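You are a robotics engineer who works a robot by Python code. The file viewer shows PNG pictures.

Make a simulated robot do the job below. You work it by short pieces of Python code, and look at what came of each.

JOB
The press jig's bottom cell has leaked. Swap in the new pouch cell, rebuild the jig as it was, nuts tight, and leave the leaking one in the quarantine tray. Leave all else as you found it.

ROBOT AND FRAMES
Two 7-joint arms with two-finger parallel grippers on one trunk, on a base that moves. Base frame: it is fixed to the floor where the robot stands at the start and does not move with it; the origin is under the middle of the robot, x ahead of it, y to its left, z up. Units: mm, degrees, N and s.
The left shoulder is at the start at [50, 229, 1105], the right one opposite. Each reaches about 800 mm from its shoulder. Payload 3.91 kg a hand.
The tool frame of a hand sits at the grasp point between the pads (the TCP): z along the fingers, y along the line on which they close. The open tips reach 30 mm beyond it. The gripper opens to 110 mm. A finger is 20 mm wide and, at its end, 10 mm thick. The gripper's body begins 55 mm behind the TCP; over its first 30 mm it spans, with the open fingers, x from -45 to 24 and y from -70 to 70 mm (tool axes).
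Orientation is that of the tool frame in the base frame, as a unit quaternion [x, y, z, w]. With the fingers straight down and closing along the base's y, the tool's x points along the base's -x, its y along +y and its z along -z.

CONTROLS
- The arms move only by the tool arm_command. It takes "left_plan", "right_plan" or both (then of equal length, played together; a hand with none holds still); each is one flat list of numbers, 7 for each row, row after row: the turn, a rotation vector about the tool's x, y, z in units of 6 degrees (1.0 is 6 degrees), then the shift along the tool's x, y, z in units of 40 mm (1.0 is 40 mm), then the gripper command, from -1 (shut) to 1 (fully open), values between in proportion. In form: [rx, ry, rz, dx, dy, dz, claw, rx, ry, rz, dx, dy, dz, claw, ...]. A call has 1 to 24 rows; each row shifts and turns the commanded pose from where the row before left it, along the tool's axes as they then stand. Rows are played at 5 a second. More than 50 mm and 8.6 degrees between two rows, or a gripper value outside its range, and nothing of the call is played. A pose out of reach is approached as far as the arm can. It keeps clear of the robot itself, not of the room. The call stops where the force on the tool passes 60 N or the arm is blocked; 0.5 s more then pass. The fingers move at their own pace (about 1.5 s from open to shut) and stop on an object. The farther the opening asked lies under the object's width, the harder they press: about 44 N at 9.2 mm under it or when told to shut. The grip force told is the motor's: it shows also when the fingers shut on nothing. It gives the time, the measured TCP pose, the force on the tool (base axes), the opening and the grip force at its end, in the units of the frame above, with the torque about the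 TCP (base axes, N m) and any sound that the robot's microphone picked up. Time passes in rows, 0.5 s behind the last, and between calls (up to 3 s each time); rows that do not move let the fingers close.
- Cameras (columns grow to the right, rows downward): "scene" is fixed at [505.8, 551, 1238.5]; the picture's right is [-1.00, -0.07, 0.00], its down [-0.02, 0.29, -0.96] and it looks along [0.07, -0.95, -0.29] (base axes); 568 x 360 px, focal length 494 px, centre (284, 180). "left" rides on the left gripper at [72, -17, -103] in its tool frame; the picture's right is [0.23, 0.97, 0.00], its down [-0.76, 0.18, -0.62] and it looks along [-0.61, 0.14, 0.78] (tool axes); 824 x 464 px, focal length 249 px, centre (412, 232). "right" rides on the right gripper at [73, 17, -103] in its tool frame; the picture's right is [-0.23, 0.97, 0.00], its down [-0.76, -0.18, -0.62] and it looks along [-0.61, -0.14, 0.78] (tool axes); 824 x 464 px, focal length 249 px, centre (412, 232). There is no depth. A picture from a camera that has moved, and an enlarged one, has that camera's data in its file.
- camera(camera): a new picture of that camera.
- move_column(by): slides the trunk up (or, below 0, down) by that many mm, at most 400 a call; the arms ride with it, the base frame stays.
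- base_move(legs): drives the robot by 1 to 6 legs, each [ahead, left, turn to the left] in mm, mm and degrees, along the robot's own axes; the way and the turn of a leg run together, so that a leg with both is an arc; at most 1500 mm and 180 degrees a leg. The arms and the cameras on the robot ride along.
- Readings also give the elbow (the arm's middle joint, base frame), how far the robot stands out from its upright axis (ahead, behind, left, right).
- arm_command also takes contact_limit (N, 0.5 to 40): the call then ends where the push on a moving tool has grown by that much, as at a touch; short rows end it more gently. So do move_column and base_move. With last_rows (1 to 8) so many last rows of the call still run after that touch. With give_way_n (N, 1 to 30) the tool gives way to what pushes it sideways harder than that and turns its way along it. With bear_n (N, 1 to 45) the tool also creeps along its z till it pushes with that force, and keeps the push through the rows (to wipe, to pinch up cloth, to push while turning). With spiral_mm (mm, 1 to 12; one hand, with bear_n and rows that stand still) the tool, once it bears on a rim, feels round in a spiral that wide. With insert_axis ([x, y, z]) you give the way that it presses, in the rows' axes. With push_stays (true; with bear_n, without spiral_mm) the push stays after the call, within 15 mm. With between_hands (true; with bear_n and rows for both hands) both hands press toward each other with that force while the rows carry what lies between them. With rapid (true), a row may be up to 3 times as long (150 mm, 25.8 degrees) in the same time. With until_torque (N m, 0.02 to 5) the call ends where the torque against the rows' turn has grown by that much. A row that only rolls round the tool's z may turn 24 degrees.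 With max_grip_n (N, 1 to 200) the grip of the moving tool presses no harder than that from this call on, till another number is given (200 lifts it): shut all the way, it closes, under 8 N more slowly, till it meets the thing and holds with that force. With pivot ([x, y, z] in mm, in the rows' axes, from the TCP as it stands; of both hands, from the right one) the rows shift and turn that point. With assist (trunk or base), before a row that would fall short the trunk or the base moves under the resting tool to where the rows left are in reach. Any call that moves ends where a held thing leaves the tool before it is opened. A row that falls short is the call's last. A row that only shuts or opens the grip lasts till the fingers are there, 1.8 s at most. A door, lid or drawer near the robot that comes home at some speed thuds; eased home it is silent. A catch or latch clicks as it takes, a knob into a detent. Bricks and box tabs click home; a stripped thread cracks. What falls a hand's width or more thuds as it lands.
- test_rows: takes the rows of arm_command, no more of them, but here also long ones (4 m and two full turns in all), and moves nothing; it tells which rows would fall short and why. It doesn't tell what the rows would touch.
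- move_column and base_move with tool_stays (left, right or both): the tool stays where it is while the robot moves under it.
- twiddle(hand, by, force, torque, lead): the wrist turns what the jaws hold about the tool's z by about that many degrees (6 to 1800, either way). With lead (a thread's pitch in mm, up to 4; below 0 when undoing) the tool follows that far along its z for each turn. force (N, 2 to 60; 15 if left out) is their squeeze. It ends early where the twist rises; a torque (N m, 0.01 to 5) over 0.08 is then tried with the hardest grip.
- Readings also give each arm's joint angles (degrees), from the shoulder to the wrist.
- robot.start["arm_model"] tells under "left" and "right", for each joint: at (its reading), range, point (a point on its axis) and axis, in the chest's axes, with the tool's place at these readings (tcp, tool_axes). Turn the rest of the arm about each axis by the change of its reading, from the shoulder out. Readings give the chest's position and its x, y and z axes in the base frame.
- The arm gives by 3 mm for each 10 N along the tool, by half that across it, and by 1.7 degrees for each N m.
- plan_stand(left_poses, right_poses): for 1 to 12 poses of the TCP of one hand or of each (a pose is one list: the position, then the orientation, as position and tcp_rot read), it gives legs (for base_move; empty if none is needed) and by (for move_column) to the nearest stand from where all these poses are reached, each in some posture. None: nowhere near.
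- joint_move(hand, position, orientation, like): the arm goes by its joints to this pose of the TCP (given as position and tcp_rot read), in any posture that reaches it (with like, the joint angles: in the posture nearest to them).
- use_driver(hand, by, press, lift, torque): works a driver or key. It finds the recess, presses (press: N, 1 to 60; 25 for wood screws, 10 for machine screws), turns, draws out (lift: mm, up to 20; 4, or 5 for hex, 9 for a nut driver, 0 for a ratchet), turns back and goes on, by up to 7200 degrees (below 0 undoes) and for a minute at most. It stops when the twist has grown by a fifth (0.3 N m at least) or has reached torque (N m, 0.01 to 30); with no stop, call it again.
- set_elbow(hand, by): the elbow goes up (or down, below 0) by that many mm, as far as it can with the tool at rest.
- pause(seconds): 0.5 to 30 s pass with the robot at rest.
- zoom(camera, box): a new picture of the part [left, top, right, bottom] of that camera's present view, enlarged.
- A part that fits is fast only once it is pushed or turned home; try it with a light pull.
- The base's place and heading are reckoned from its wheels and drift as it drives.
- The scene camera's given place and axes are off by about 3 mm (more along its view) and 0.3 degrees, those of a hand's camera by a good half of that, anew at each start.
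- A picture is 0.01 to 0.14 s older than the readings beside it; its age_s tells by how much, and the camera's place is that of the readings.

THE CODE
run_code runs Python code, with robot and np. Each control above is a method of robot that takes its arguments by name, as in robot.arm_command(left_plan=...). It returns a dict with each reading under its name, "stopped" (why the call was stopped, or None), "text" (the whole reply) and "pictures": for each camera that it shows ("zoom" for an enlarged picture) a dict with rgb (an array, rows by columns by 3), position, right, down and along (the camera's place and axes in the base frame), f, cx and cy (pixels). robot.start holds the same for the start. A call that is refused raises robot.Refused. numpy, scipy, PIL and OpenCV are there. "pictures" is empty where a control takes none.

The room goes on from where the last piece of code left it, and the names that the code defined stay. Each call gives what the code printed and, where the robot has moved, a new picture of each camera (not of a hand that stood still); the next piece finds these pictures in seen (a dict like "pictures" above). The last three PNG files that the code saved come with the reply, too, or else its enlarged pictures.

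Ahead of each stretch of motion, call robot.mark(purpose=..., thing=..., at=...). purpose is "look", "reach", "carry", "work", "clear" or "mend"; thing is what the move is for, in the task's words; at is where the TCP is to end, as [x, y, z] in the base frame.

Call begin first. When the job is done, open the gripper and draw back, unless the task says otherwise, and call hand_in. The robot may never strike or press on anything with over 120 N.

Request:
begin()

```text
The code runs in /workdir/runs/start0.
clock: 0.0
left_position: [410.5, -75.4, 1148.3]
left_tcp_rot: [-0.001, 1.0, 0.0, 0.0]
left_force: [-0.9, -0.1, -0.1]
left_ft_torque: [-0.01, -0.02, 0.0]
left_gripper_width: 110.0
left_grip_force: 0.0
left_joint angles: [119.1, -1.9, -84.3, 68.7, -63.8, 104.0, -104.6]
left_elbow: [317.9, 198.2, 1257.4]
right_position: [290.8, -296.8, 1161.8]
right_tcp_rot: [0.001, 1.0, 0.0, 0.0]
right_force: [1.2, -0.3, 0.0]
right_ft_torque: [0.0, -0.01, -0.04]
right_gripper_width: 110.1
right_grip_force: 0.1
right_joint angles: [-1.4, 121.8, 37.1, 117.2, -45.0, 101.3, -136.7]
right_elbow: [70.9, -485.7, 1278.4]
trunk travel left (down, up): [-325.0, 178.0]
robot x, y, heading: [-1.0, -1.0, 0.3]
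stands out: [455.0, 295.0, 295.0, 560.0]
chest position: [-0.4, 0.4, 1105.7]
chest axes: [[1.0, 0.0, 0.0], [0.0, 1.0, 0.0], [0.0, 0.0, 1.0]]
at 0 s; pictures: scene, right, left
```

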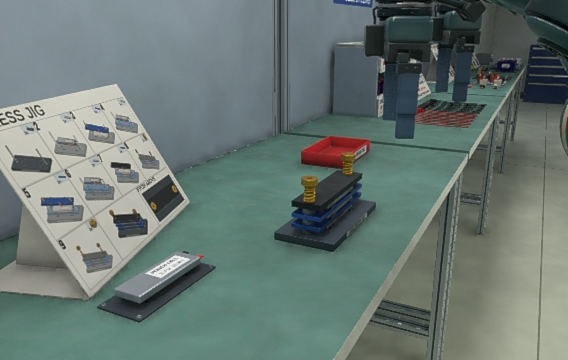

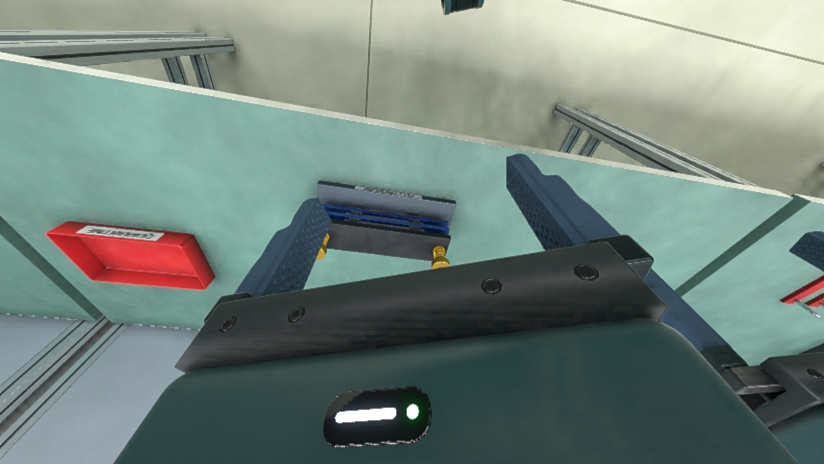

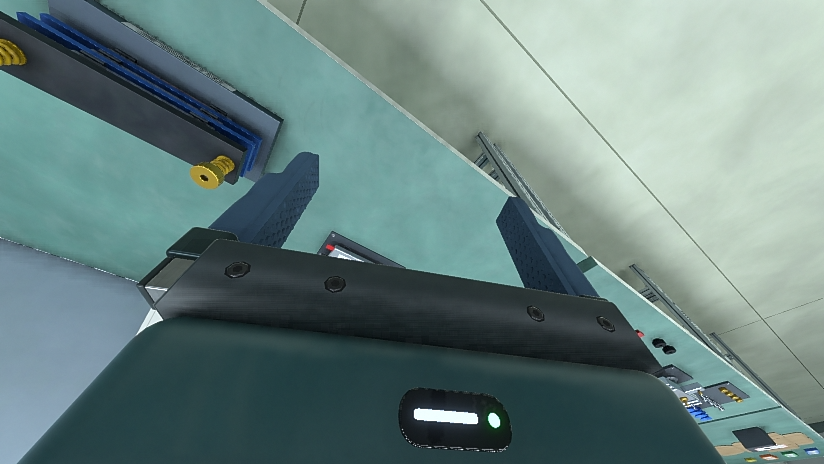

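```python
from PIL import Image
import json
print(robot.start.keys())
print(robot.start['arm_model'])
def sv(p,name):
    Image.fromarray(np.asarray(p['rgb']).astype(np.uint8)).save(name)
r=robot.zoom(camera='scene',box=[0,80,200,300]); sv(r['pictures']['zoom'],'a.png'); print({k:v for k,v in r['pictures']['zoom'].items() if k!='rgb'}, r['pictures']['zoom']['rgb'].shape)
r=robot.zoom(camera='scene',box=[265,135,385,260]); sv(r['pictures']['zoom'],'b.png')
r=robot.zoom(camera='scene',box=[90,235,225,330]); sv(r['pictures']['zoom'],'c.png')
for k,v in robot.start['pictures'].items(): print(k,{a:b for a,b in v.items() if a!='rgb'})
```

```text
dict_keys(['stopped', 'text', 'clock', 'left_position', 'left_tcp_rot', 'left_force', 'left_ft_torque', 'left_gripper_width', 'left_grip_force', 'left_joint angles', 'left_elbow', 'right_position', 'right_tcp_rot', 'right_force', 'right_ft_torque', 'right_gripper_width', 'right_grip_force', 'right_joint angles', 'right_elbow', 'trunk travel left (down, up)', 'robot x, y, heading', 'stands out', 'chest position', 'chest axes', 'pictures', 'arm_model'])
{'left': {'at': [119.15, -1.92, -84.34, 68.68, -63.82, 104.0, -104.58], 'range': [[-66.0, 170.0], [-23.0, 147.0], [-147.0, 147.0], [2.0, 144.0], [-164.0, 164.0], [-115.0, 115.0], [-172.0, 172.0]], 'point': [[50.0, 164.6, 0.0], [50.0, 229.0, 0.0], [131.2, 225.9, 45.3], [319.0, 198.7, 152.3], [359.4, 115.2, 184.1], [409.5, -76.3, 233.5], [409.5, -76.3, 178.5]], 'axis': [[0.0, -1.0, 0.0], [-0.4871, 0.0, 0.8734], [-0.8729, 0.0335, -0.4868], [0.4818, -0.0985, -0.8707], [-0.2456, 0.9387, -0.2421], [0.9674, 0.2531, 0.0], [-0.0001, 0.0001, 1.0]], 'slides': [False, False, False, False, False, False, False], 'tcp': [409.5, -76.3, 43.5], 'tool_axes': [[-1.0, -0.0014, -0.0001], [-0.0014, 1.0, -0.0001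], [0.0001, -0.0001, -1.0]]}, 'right': {'at': [-1.41, 121.76, 37.07, 117.25, -45.01, 101.35, -136.72], 'range': [[-66.0, 170.0], [-23.0, 147.0], [-147.0, 147.0], [2.0, 144.0], [-164.0, 164.0], [-115.0, 115.0], [-172.0, 172.0]], 'point': [[50.0, -164.6, 0.0], [50.0, -229.0, 0.0], [51.2, -308.1, 48.9], [70.2, -486.2, 173.0], [146.4, -434.0, 205.8], [292.2, -297.0, 246.0], [292.2, -297.1, 191.0]], 'axis': [[0.0, -1.0, 0.0], [-0.9997, 0.0, 0.0245], [0.0129, -0.8503, 0.5262], [-0.5859, 0.42, 0.693], [0.7145, 0.6713, 0.1972], [-0.6847, 0.7288, -0.0004], [0.0006, 0.0, -1.0]], 'slides': [False, False, False, False, False, False, False], 'tcp': [292.3, -297.1, 56.0], 'tool_axes': [[-1.0, 0.0012, -0.0006], [0.0012, 1.0, 0.0], [0.0006, 0.0, -1.0]]}}
{'position': array([ 505.8,  551. , 1238.5]), 'right': array([-0.9975, -0.0713,  0.    ]), 'down': array([-0.021 ,  0.2934, -0.9558]), 'along': array([ 0.0681, -0.9533, -0.2941]), 'f': 809.3, 'cx': 464.7, 'cy': 163.6, 'age_s': 0.125} (360, 568, 3)
scene {'position': array([ 505.8,  551. , 1238.5]), 'right': array([-0.9975, -0.0713,  0.    ]), 'down': array([-0.021 ,  0.2934, -0.9558]), 'along': array([ 0.0681, -0.9533, -0.2941]), 'f': 494.5, 'cx': 284.0, 'cy': 180.0, 'age_s': 0.125}
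right {'position': array([ 218.9, -280.8, 1264.4]), 'right': array([2.272e-01, 9.739e-01, 5.000e-04]), 'down': array([ 0.7618, -0.1781,  0.6228]), 'along': array([ 0.6067, -0.1411, -0.7823]), 'f': 249.1, 'cx': 412.0, 'cy': 232.0, 'age_s': 0.13}
left {'position': array([ 339. ,  -94. , 1252.3]), 'right': array([-0.2289,  0.9734,  0.001 ]), 'down': array([0.7612, 0.1784, 0.6234]), 'along': array([ 0.6067,  0.1436, -0.7818]), 'f': 249.1, 'cx': 412.0, 'cy': 232.0, 'age_s': 0.138}
at 0 s; pictures: a.png, b.png, c.png
```

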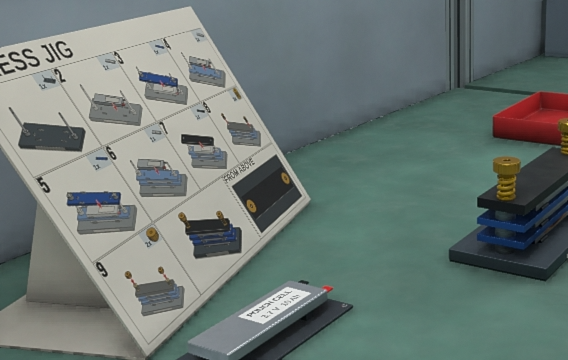

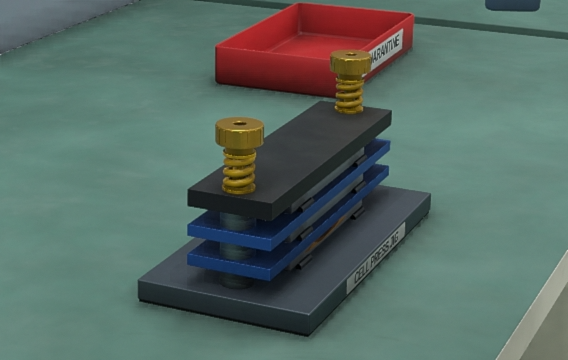

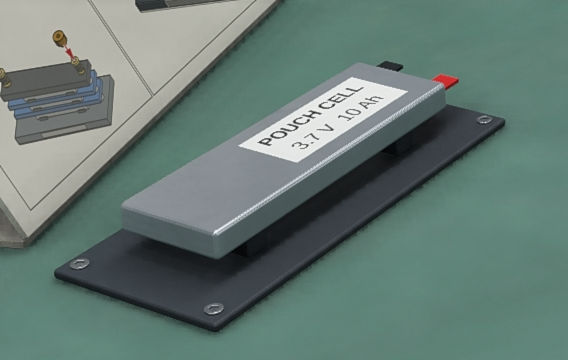

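```python
def zz(cam,box,name=None):
    r=robot.zoom(camera=cam,box=box); p=r['pictures']['zoom']
    if name: sv(p,name)
    return p
def mosaic(ps,name,cols=2):
    ims=[np.asarray(p['rgb']).astype(np.uint8) for p in ps]
    h,w=ims[0].shape[:2]
    rows=(len(ims)+cols-1)//cols
    M=np.zeros((rows*h,cols*w,3),np.uint8)
    for i,im in enumerate(ims):
        M[(i//cols)*h:(i//cols)*h+im.shape[0],(i%cols)*w:(i%cols)*w+im.shape[1]]=im
    Image.fromarray(M).save(name)
ps=[zz('scene',b) for b in ([0,115,95,175],[70,92,165,152],[25,170,120,230],[95,140,190,200],[60,215,155,275],[100,170,195,230])]
mosaic(ps,'a.png')
ps=[zz('scene',b) for b in ([270,190,365,250],[295,165,390,225],[270,160,365,220],[290,130,385,190])]
mosaic(ps,'b.png')
ps=[zz('right',[305,170,475,275]),zz('left',[0,0,300,200]),zz('right',[35,200,235,310]),zz('left',[300,215,420,285])]
mosaic(ps,'c.png')
```

```text
at 0 s; pictures: a.png, b.png, c.png
```

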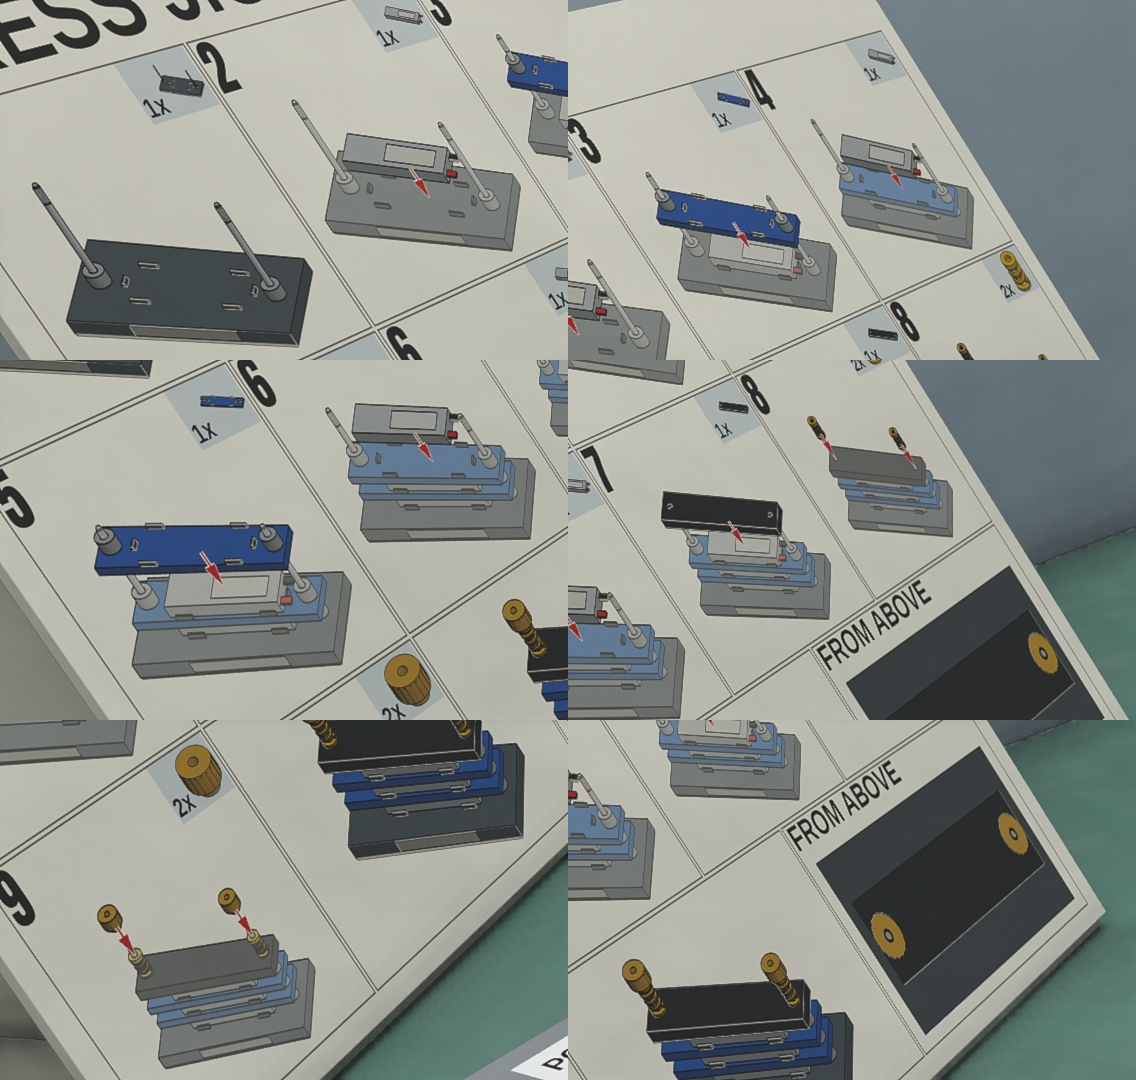

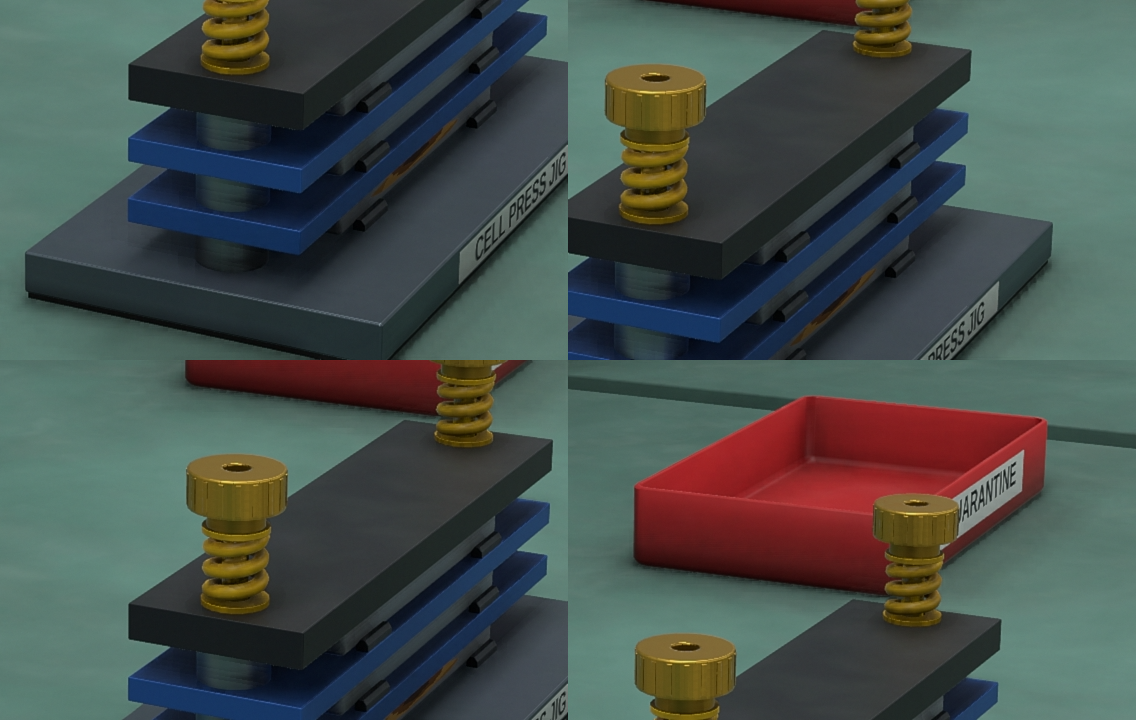

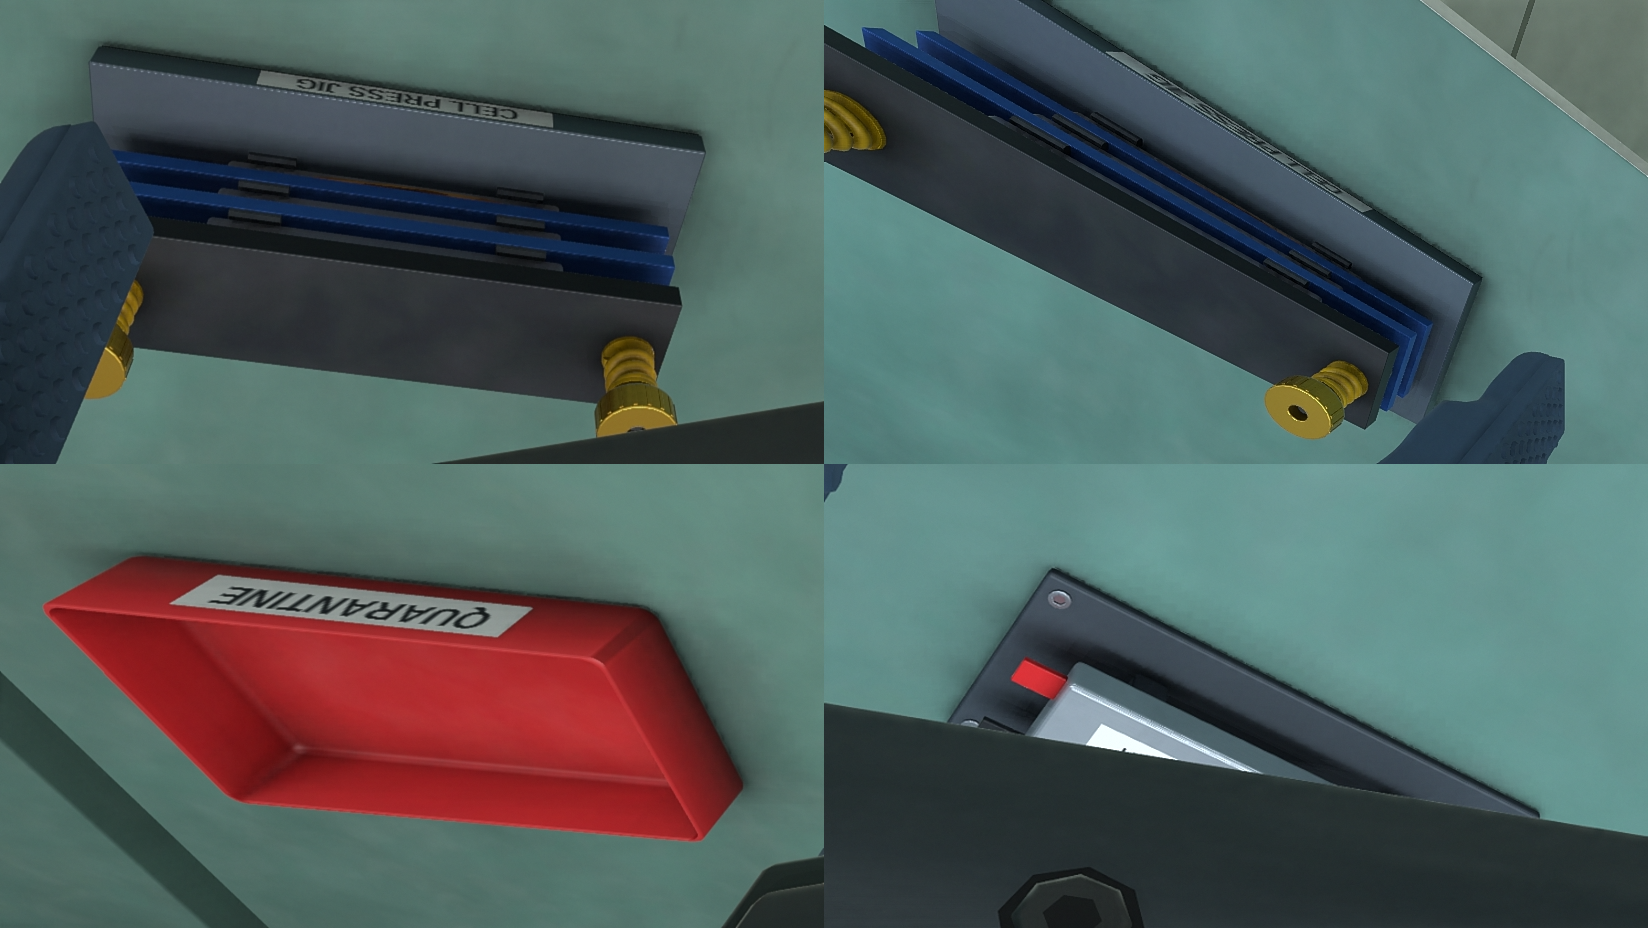

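```python
def ray(p,u,v):
    d=np.array(p['along'])+np.array(p['right'])*(u-p['cx'])/p['f']+np.array(p['down'])*(v-p['cy'])/p['f']
    return np.array(p['position'],float), d/np.linalg.norm(d)
def tri(*obs):
    A=np.zeros((3,3));b=np.zeros(3);R=[]
    for p,u,v in obs:
        o,d=ray(p,u,v);M=np.eye(3)-np.outer(d,d);A+=M;b+=M@o;R.append((o,M))
    X=np.linalg.solve(A,b)
    return X.round(1),[round(float(np.linalg.norm(M@(X-o))),1) for o,M in R]
def onz(p,u,v,z):
    o,d=ray(p,u,v);return (o+d*(z-o[2])/d[2]).round(1)
def proj(p,X):
    q=np.array(X,float)-np.array(p['position']);z=q@np.array(p['along'])
    return np.array([p['cx']+p['f']*(q@np.array(p['right']))/z,p['cy']+p['f']*(q@np.array(p['down']))/z])
S=[zz('scene',b) for b in ([270,190,365,250],[295,165,390,225],[270,160,365,220],[290,130,385,190])]
H=[zz('right',[305,170,475,275]),zz('left',[0,0,300,200]),zz('right',[35,200,235,310]),zz('left',[300,215,420,285])]
SC=zz('scene',[90,235,225,330])
print('base near-left top',tri((S[0],382,325),(H[0],705,152),(H[1],656,282)))
print('base near-right top',tri((S[1],484,222),(H[0],90,62)))
print('top near-left',tri((S[0],303,94),(H[0],681,306),(H[1],567,351)))
print('top far-left',tri((S[0],129,65),(H[1],543,429)))
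print('nutL',tri((S[1],87,77),(H[1],473,412),(H[0],638,432)))
print('blue2 nl',tri((S[0],301,168),(H[0],674,266),(H[1],588,337)))
print('blue1 nl',tri((S[0],299,229),(H[0],668,237),(H[1],603,326)))
print('tray near-left top',tri((S[3],905-568,515-360),(H[2],603,660-464)))
print('tray near-right top',tri((S[3],1046-568,420-360),(H[2],45,607-464)))
print('tray far-right top',tri((S[3],806-568,396-360),(H[2],237,800-464)))
print('tray far-left top',tri((S[3],635-568,486-360),(H[2],701,840-464)))
print('holder screw',tri((SC,484,120),(H[3],1059-824,599-464)))
print('cell corner',tri((SC,443,85),(H[3],1070-824,683-464)))
print('red tab',tri((SC,459,79),(H[3],1022-824,660-464)))
```

```text
base near-left top (array([ 476.9, -254.5,  872.9]), [1.9, 2.5, 2.8])
base near-right top (array([ 378.7, -486.8,  873.2]), [2.0, 2.0])
top near-left (array([ 501.8, -277. ,  937.7]), [2.2, 1.6, 1.9])
top far-left (array([ 554.1, -296.1,  939.5]), [2.2, 2.2])
nutL (array([ 522.3, -301.9,  981.7]), [2.0, 2.3, 0.5])
blue2 nl (array([ 501.8, -276.9,  913.9]), [2.1, 1.2, 2.3])
blue1 nl (array([ 502. , -277.3,  894.2]), [2.1, 1.0, 2.3])
tray near-left top (array([ 429.9, -789.7,  901. ]), [2.8, 2.8])
tray near-right top (array([  345. , -1011.4,   899.3]), [3.9, 3.9])
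tray far-right top (array([  470.8, -1060.6,   899.4]), [2.8, 2.8])
tray far-left top (array([ 556.8, -845.4,  899. ]), [2.4, 2.4])
holder screw (array([ 680.9, -174.1,  864.9]), [2.5, 2.5])
cell corner (array([ 695.6, -165.6,  885. ]), [2.2, 2.2])
red tab (array([ 692.6, -180.5,  881.1]), [2.7, 2.7])
at 0 s; pictures: 025_zoom.png, 026_zoom.png, 027_zoom.png
```

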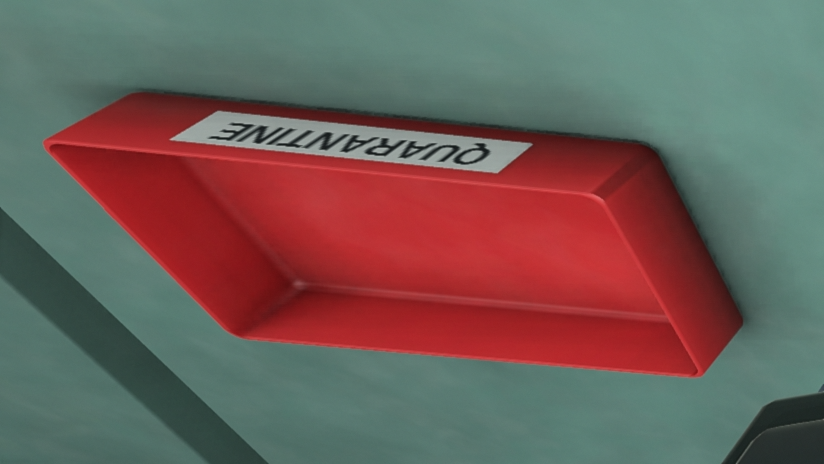

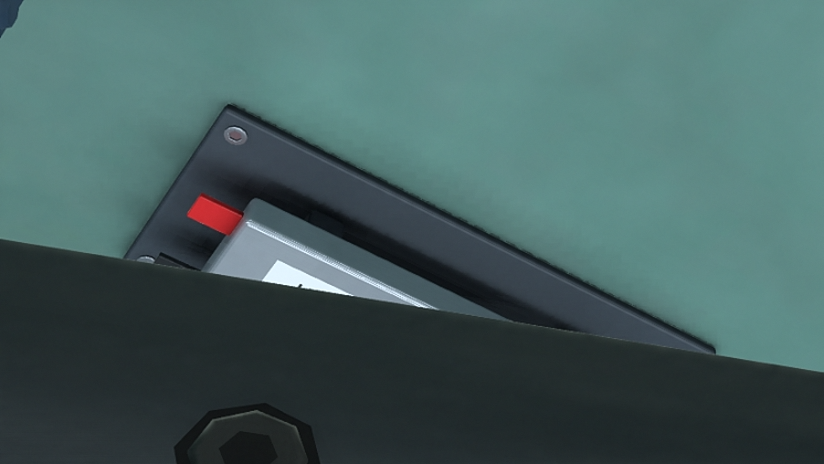

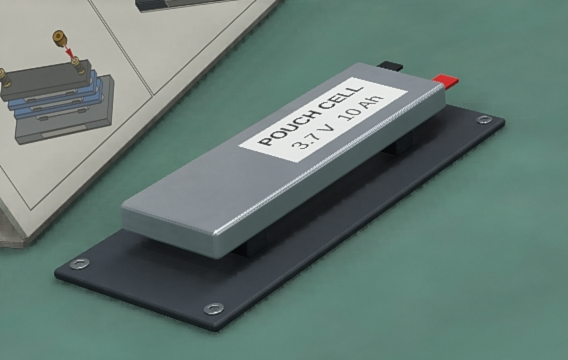

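```python
P0=robot.start['pictures']
th=np.radians(-22.7)
A=np.array([np.cos(th),np.sin(th),0]);B=np.array([-np.sin(th),np.cos(th),0])
nutL=np.array([522.3,-301.9,981.7])
nutR=onz(S[3],916-568,503-360,981.7);print('nutR',nutR, np.linalg.norm(nutR-nutL))
print(onz(S[1],87,77,981.7))
C=(nutL+nutR)/2;C[2]=0;print('C',C)
def tb(X): 
    q=np.array(X,float)-C;return np.array([q@A,q@B,q[2]]).round(1)
def fb(a,b,z): return C+a*A+b*B+np.array([0,0,z])
for n,X in dict(nutL=nutL,nutR=nutR,bnl=[476.9,-254.5,872.9],bnr=[378.7,-486.8,873.2],bfl=onz(S[0],25,253,873),tnl=[501.8,-277,937.7],tfl=[554.1,-296.1,939.5],
  tnr=onz(S[1],403,49,938),tfr=onz(S[1],254,30,938),tnl_s=onz(S[1],155,243,938),tfl_s=onz(S[0],129,65,938),
  tray1=[429.9,-789.7,901],tray2=[345,-1011.4,899],tray3=[470.8,-1060.6,899],tray4=[556.8,-845.4,899],
  cellnr=onz(SC,443,85,885),cellnl=onz(SC,216,235,885),cellfl=onz(SC,122,203,885),cellfr=onz(SC,358,63,885),
  h1=onz(SC,484,120,865),h2=onz(SC,214,308,865),h3=onz(SC,79,263,865),
  edge1=onz(P0['scene'],330,359,860),edge2=onz(P0['scene'],468,152,860),edge3=onz(P0['right'],0,52,860),edge4=onz(P0['right'],795,194,860),edge5=onz(P0['left'],262,0,860),edge6=onz(P0['left'],585,258,860),
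  back1=onz(P0['scene'],280,134,860),back2=onz(P0['scene'],175,172,860),
  poster1=onz(P0['scene'],90,299,860),poster2=onz(P0['scene'],189,203,860),robot=[0,0,0]).items():
    print(n,np.array(X),tb(X))
```

```text
nutR [ 442.2 -480.6  981.7] 195.83079430978165
[ 520.6 -298.2  981.7]
C [ 482.25 -391.25    0.  ]
nutL [ 522.3 -301.9  981.7] [  2.5  97.9 981.7]
nutR [ 442.2 -480.6  981.7] [ -2.5 -97.9 981.7]
bnl [ 476.9 -254.5  872.9] [-57.7 124.1 872.9]
bnr [ 378.7 -486.8  873.2] [ -58.7 -128.1  873.2]
bfl [ 585.1 -301.1  873. ] [ 60.1 122.9 873. ]
tnl [ 501.8 -277.   937.7] [-26.1 112.9 937.7]
tfl [ 554.1 -296.1  939.5] [ 29.6 115.5 939.5]
tnr [ 409.7 -485.8  938. ] [ -30.4 -115.2  938. ]
tfr [ 462.7 -507.2  938. ] [  26.7 -114.5  938. ]
tnl_s [ 499.3 -274.5  938. ] [-29.3 114.3 938. ]
tfl_s [ 552.5 -296.   938. ] [ 28.1 115.  938. ]
tray1 [ 429.9 -789.7  901. ] [ 105.5 -387.8  901. ]
tray2 [  345.  -1011.4   899. ] [ 112.7 -625.1  899. ]
tray3 [  470.8 -1060.6   899. ] [ 247.7 -621.9  899. ]
tray4 [ 556.8 -845.4  899. ] [ 244.  -390.2  899. ]
cellnr [ 693.3 -162.1  885. ] [106.3 292.8 885. ]
cellnl [746.7 -35.4 885. ] [106.6 430.3 885. ]
cellfl [789.8 -55.4 885. ] [154.1 428.5 885. ]
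cellfr [ 735.3 -180.8  885. ] [152.2 291.8 885. ]
h1 [ 678.3 -170.2  865. ] [ 95.6 279.6 865. ]
h2 [743.5 -19.5 865. ] [ 97.6 443.8 865. ]
h3 [804.2 -45.4 865. ] [163.5 443.3 865. ]
edge1 [486.7  46.2 860. ] [-164.7  405.3  860. ]
edge2 [   29.7 -1020.6   860. ] [-174.6 -755.2  860. ]
edge3 [ 114.1 -813.1  860. ] [-176.8 -531.2  860. ]
edge4 [606.4 357.5 860. ] [-174.4  738.7  860. ]
edge5 [ 349.2 -269.2  860. ] [-169.8   61.3  860. ]
edge6 [627.8 365.3 860. ] [-157.7  754.1  860. ]
back1 [  649.9 -1256.8   860. ] [ 488.7 -733.8  860. ]
back2 [ 897.4 -729.1  860. ] [ 513.4 -151.5  860. ]
poster1 [833.9 -66.3 860. ] [199.  435.5 860. ]
poster2 [ 795.1 -484.2  860. ] [324.5  35.  860. ]
robot [0 0 0] [-595.9  174.8    0. ]
at 0 s; pictures: none, as the robot has not moved
```

```python
for n,X in dict(f1=onz(P0['right'],232,45,0),f2=onz(P0['right'],557,108,0),f3=onz(P0['left'],480,135,0),f4=onz(P0['left'],632,268,0),w=onz(P0['right'],462,10,0),w2=onz(P0['right'],462,10,100)).items(): print(n,X,tb(X))
from scipy.spatial.transform import Rotation as Rot
def Rdown(yaw):
    # yaw=0: tool x -> -X, y -> +Y, z -> -Z ; yaw about base z (deg)
    return Rot.from_euler('z',yaw,degrees=True)*Rot.from_quat([0,1,0,0])
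def pose(p,yaw): return [float(v) for v in p]+[float(v) for v in Rdown(yaw).as_quat()]
TH=-22.7
for yl,yr in ((TH-90,TH+90),(TH+90,TH-90)):
    r=robot.plan_stand(left_poses=[pose(fb(130,361,905),yl),pose(fb(0,0,905),yl),pose(fb(0,0,1040),yl),pose(fb(0,98,1040),yl)],
       right_poses=[pose(fb(165,-490,895),yr),pose(fb(0,0,905),yr),pose(fb(0,0,1040),yr),pose(fb(0,-98,1040),yr)])
    print(r['text'])
ps=[zz('right',[380,0,560,100]),zz('right',[0,0,300,170]),zz('right',[520,70,760,205]),zz('left',[440,100,700,300])]
mosaic(ps,'a.png')
mosaic([zz('scene',[330,160,568,360]),zz('scene',[340,0,568,160])],'b.png')
```

```text
f1 [   88.1 -1000.      0. ] [-128.7 -713.7    0. ]
f2 [635.4 314.9   0. ] [-131.2  710.6    0. ]
f3 [642.  321.5   0. ] [-127.7  719.2    0. ]
f4 [1271.8 1771.5    0. ] [-106.2 2299.9    0. ]
w [193.7 -79.3   0. ] [-386.6  176.4    0. ]
w2 [195.7 -95.2 100. ] [-378.6  162.5  100. ]
legs: [[150.0, -300.0, 0.0], [0.0, 0.0, -15.0]]
by: 100.0
legs: [[150.0, -300.0, 0.0], [0.0, 0.0, -15.0]]
by: 100.0
at 0 s; pictures: scene, a.png, b.png
```

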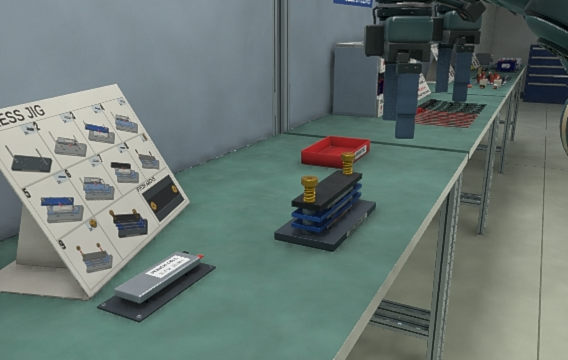

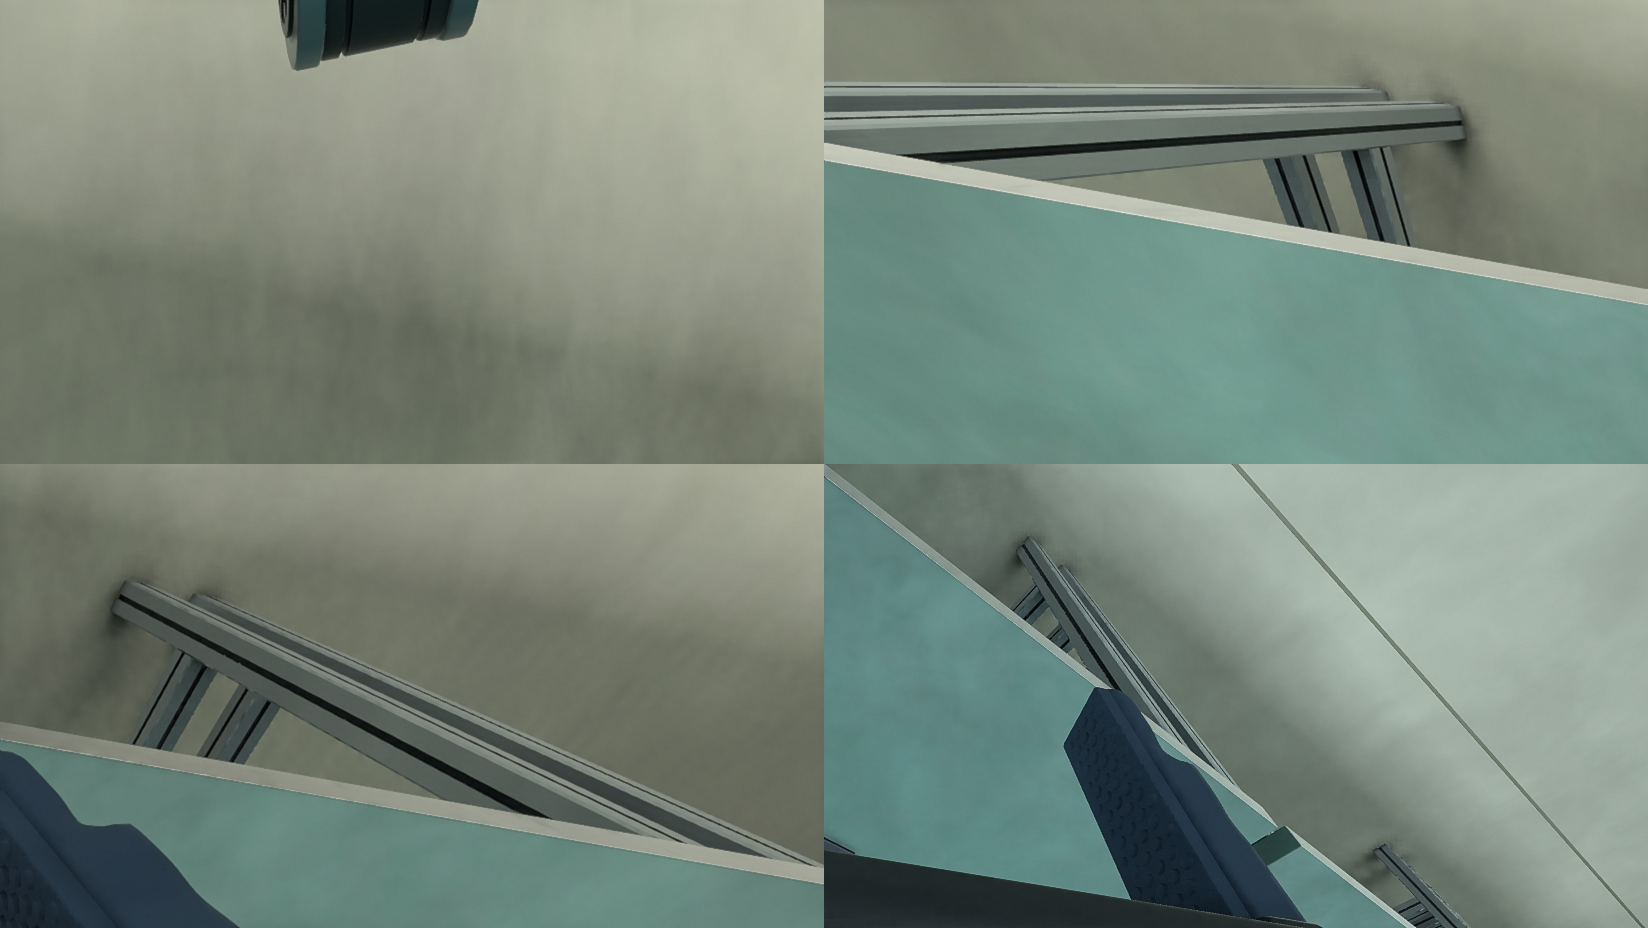

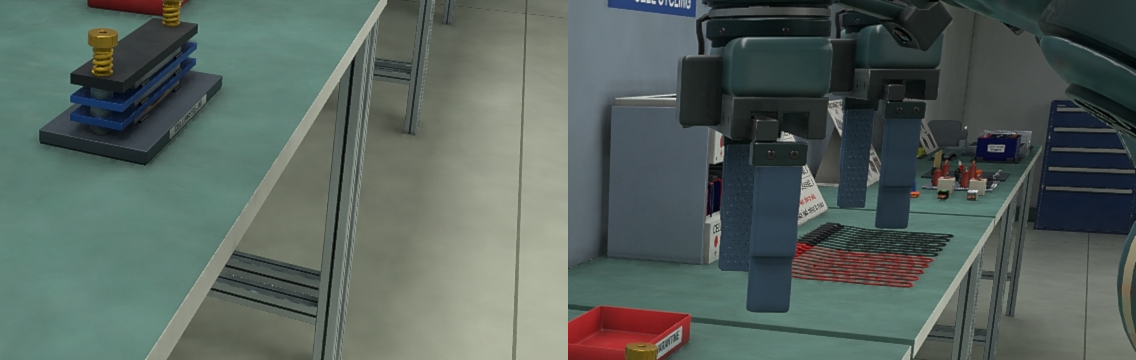

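```python
AM=robot.start['arm_model']
def fk(hand,q):
    m=AM[hand];R=np.eye(3);t=np.zeros(3);pts=[]
    for i in range(7):
        p=np.array(m['point'][i]);ax=np.array(m['axis'][i]);ax=ax/np.linalg.norm(ax)
        pts.append(R@p+t)
        Ri=Rot.from_rotvec(ax*np.radians(q[i]-m['at'][i])).as_matrix()
        t=t+R@(p-Ri@p);R=R@Ri
    return R@np.array(m['tcp'])+t, R@np.array(m['tool_axes']).T, pts
from scipy.optimize import least_squares
def ik(hand,p,R,q0):
    m=AM[hand];lo,hi=np.array(m['range']).T;q0=np.array(q0,float)
    def f(q):
        t,Rr,_=fk(hand,q)
        return np.r_[t-p,200*Rot.from_matrix(Rr@R.T).as_rotvec(),0.01*(q-q0)]
    s=least_squares(f,np.clip(q0,lo+.1,hi-.1),bounds=(lo,hi))
    return s.x,np.linalg.norm(f(s.x)[:6])
def chk(hand,stand,pts,yaw,zc=1105):
    q=np.array(AM[hand]['at'])
    for a,b,z in pts:
        q,e=ik(hand,np.array([a-stand[0],b-stand[1],z-zc]),Rdown(yaw).as_matrix(),q)
        print(' ',hand,(a,b,z),'yaw',yaw,'err',round(e,1),q.round(),'elbow',(fk(hand,q)[2][3]+[stand[0],stand[1],zc]).round())
for st in [(-420,-60)]:
    for yaw in (-90,90):
        chk('right',st,[(0,-98,1040),(0,98,1040),(0,98,1000),(0,0,905),(-80,-270,892),(110,-100,892),(150,-490,900)],yaw)
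        chk('left',st,[(0,0,1040),(130,361,1000),(130,361,905),(0,0,905)],yaw)
```

```text
  right (0, -98, 1040) yaw -90 err 46.4 [-66. 147.  84. 108. -69.  82. -16.] elbow [-122. -441. 1213.]
  right (0, 98, 1040) yaw -90 err 188.2 [-66. 147.  83. 116. -72.  54.  -8.] elbow [-122. -441. 1213.]
  right (0, 98, 1000) yaw -90 err 190.5 [-66. 147.  78. 117. -74.  50.  -8.] elbow [-121. -441. 1211.]
  right (0, 0, 905) yaw -90 err 131.5 [-66. 147.  65. 118. -79.  49. -10.] elbow [-120. -443. 1207.]
  right (-80, -270, 892) yaw -90 err 0.0 [-59. 128.  49. 131. -85.  67. -19.] elbow [-190. -524. 1200.]
  right (110, -100, 892) yaw -90 err 100.0 [-66. 147.  58. 102. -75.  51. -29.] elbow [-120. -444. 1205.]
  right (150, -490, 900) yaw -90 err 0.0 [-66. 143.  29.  56. -45.  68. -91.] elbow [-132. -469. 1192.]
  left (0, 0, 1040) yaw -90 err 53.8 [  88.   20.  -65.  106.  -87.  115. -172.] elbow [ -73.  259. 1106.]
  left (130, 361, 1000) yaw -90 err 195.5 [ 132.   50. -147.  111. -117.   58. -172.] elbow [-205.  399. 1233.]
  left (130, 361, 905) yaw -90 err 171.6 [ 119.   51. -147.  106. -127.   49. -172.] elbow [-185.  404. 1188.]
  left (0, 0, 905) yaw -90 err 48.6 [ 107.   22. -111.  113.  -90.   72. -172.] elbow [ -87.  270. 1184.]
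  right (0, -98, 1040) yaw 90 err 78.0 [ -66.  147.   87.  117.  -78.   81. -172.] elbow [-122. -441. 1214.]
  right (0, 98, 1040) yaw 90 err 192.3 [ -66.  147.   84.  121.  -81.   53. -172.] elbow [-122. -441. 1213.]
  right (0, 98, 1000) yaw 90 err 194.0 [ -66.  147.   79.  122.  -84.   49. -172.] elbow [-121. -441. 1212.]
  right (0, 0, 905) yaw 90 err 137.1 [ -66.  147.   65.  124.  -92.   48. -172.] elbow [-120. -443. 1207.]
  right (-80, -270, 892) yaw 90 err 46.1 [ -43.  147.   26.  140.  -99.   43. -172.] elbow [-178. -450. 1288.]
  right (110, -100, 892) yaw 90 err 125.5 [ -66.  147.   56.  114. -102.   47. -172.] elbow [-120. -444. 1204.]
  right (150, -490, 900) yaw 90 err 85.0 [ -59.  147.   -7.   62. -164.  -53. -132.] elbow [-138. -460. 1220.]
  left (0, 0, 1040) yaw 90 err 0.0 [ 121.   24. -105.   99.  -63.   85.  -19.] elbow [-117.  276. 1249.]
  left (130, 361, 1000) yaw 90 err 0.0 [ 113.   50. -115.   62.  -74.   91.  -80.] elbow [-169.  393. 1181.]
  left (130, 361, 905) yaw 90 err 0.0 [ 104.   51. -117.   65.  -75.   79.  -79.] elbow [-164.  398. 1146.]
  left (0, 0, 905) yaw 90 err 0.0 [ 108.   23. -113.  104.  -77.   71.  -14.] elbow [ -89.  272. 1186.]
at 0 s; pictures: none, as the robot has not moved
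```

```python
REF={'L':zz('scene',[265,170,360,230]),'R':zz('scene',[300,145,395,205]),'low':zz('scene',[270,195,365,255]),'all':zz('scene',[255,135,445,255]),'full':robot.camera(camera='scene')['pictures']['scene']}
tgt=fb(-410,-70,0); x0,y0,h0=robot.start['robot x, y, heading']
dth=np.radians(-22.9-h0)
d=Rot.from_euler('z',-np.radians(h0)-dth/2).apply(tgt-np.array([x0,y0,0]))/(np.sin(dth/2)/(dth/2))
print(tgt,d,np.degrees(dth))
robot.mark(purpose='reach',thing='press jig',at=[float(v) for v in fb(0,-145,1148).round()])
r=robot.base_move(legs=[[float(d[0]),float(d[1]),float(np.degrees(dth))]])
print(r['text']); last=r
```

```text
[  76.99596036 -297.60618891    0.        ] [ 135.5267839  -277.46500493    0.        ] -23.2
clock: 3.2
left_position: [423.7, -523.3, 1147.3]
left_tcp_rot: [0.2, 0.98, 0.0, -0.001]
left_force: [0.3, 1.0, -0.3]
left_ft_torque: [-0.03, 0.0, 0.02]
left_gripper_width: 110.0
left_grip_force: 0.0
left_joint angles: [119.2, -1.9, -84.3, 68.7, -63.8, 104.0, -104.6]
left_elbow: [448.0, -237.4, 1259.1]
right_position: [229.3, -679.6, 1161.0]
right_tcp_rot: [0.202, 0.979, 0.0, 0.0]
right_force: [0.2, -0.4, -0.3]
right_ft_torque: [0.01, 0.01, -0.02]
right_gripper_width: 110.1
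right_grip_force: 0.2
right_joint angles: [-1.4, 121.8, 37.1, 117.2, -45.0, 101.3, -136.7]
right_elbow: [-48.6, -766.1, 1276.9]
trunk travel left (down, up): [-325.0, 178.0]
robot x, y, heading: [75.5, -296.6, -22.9]
stands out: [455.0, 295.0, 295.0, 560.0]
chest position: [76.5, -292.0, 1104.7]
chest axes: [[0.9198, -0.3924, -0.0001], [0.3924, 0.9198, 0.0001], [0.0001, -0.0002, 1.0]]
at 3 s; pictures: scene, right, left, 038_zoom.png, 039_zoom.png, 040_zoom.png
```

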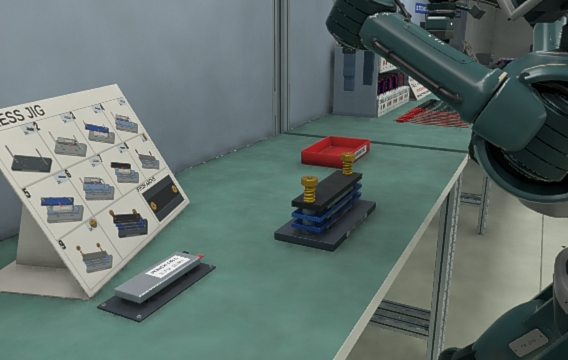

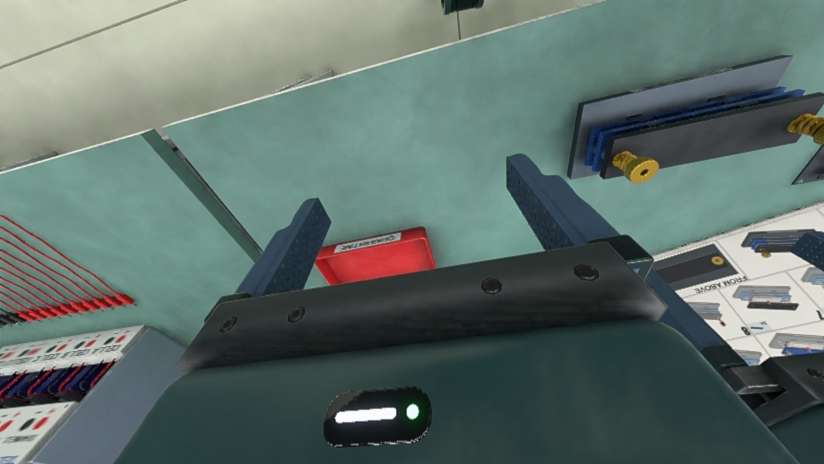

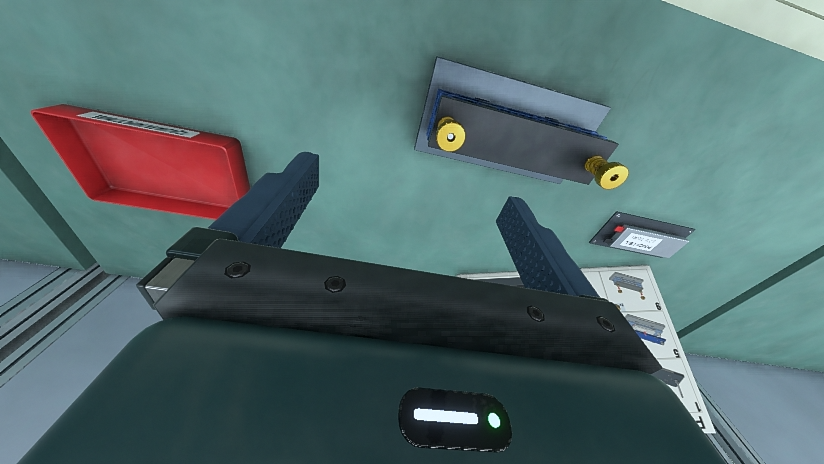

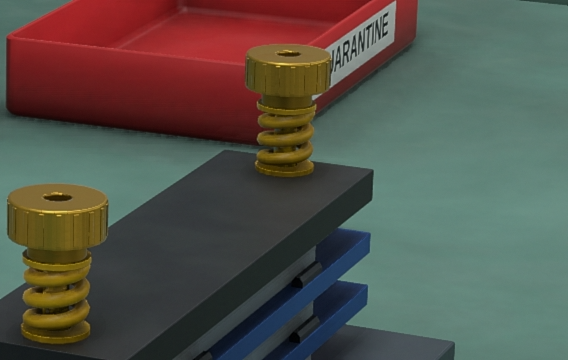

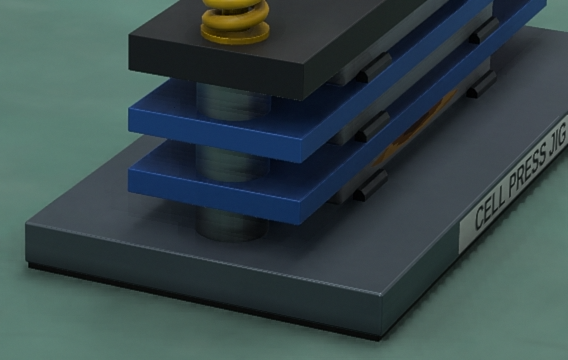

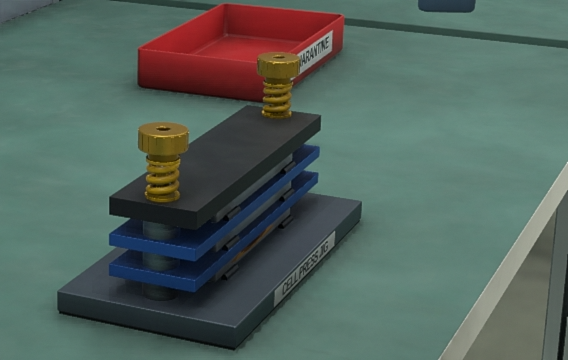

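```python
V1={'lR':zz('left',[400,50,550,165]),'lL':zz('left',[530,95,690,195]),'rR':zz('right',[555,90,715,190]),'cell':zz('left',[580,200,720,275])}
mosaic(list(V1.values()),'a.png')
V1['lfull']=seen['left'];V1['rfull']=seen['right']
V1['tray']=zz('left',[20,90,270,230]);V1['sc']=zz('scene',[320,20,415,110])
sv(V1['tray'],'b.png');sv(V1['sc'],'c.png')
```

```text
at 3 s; pictures: a.png, b.png, c.png
```

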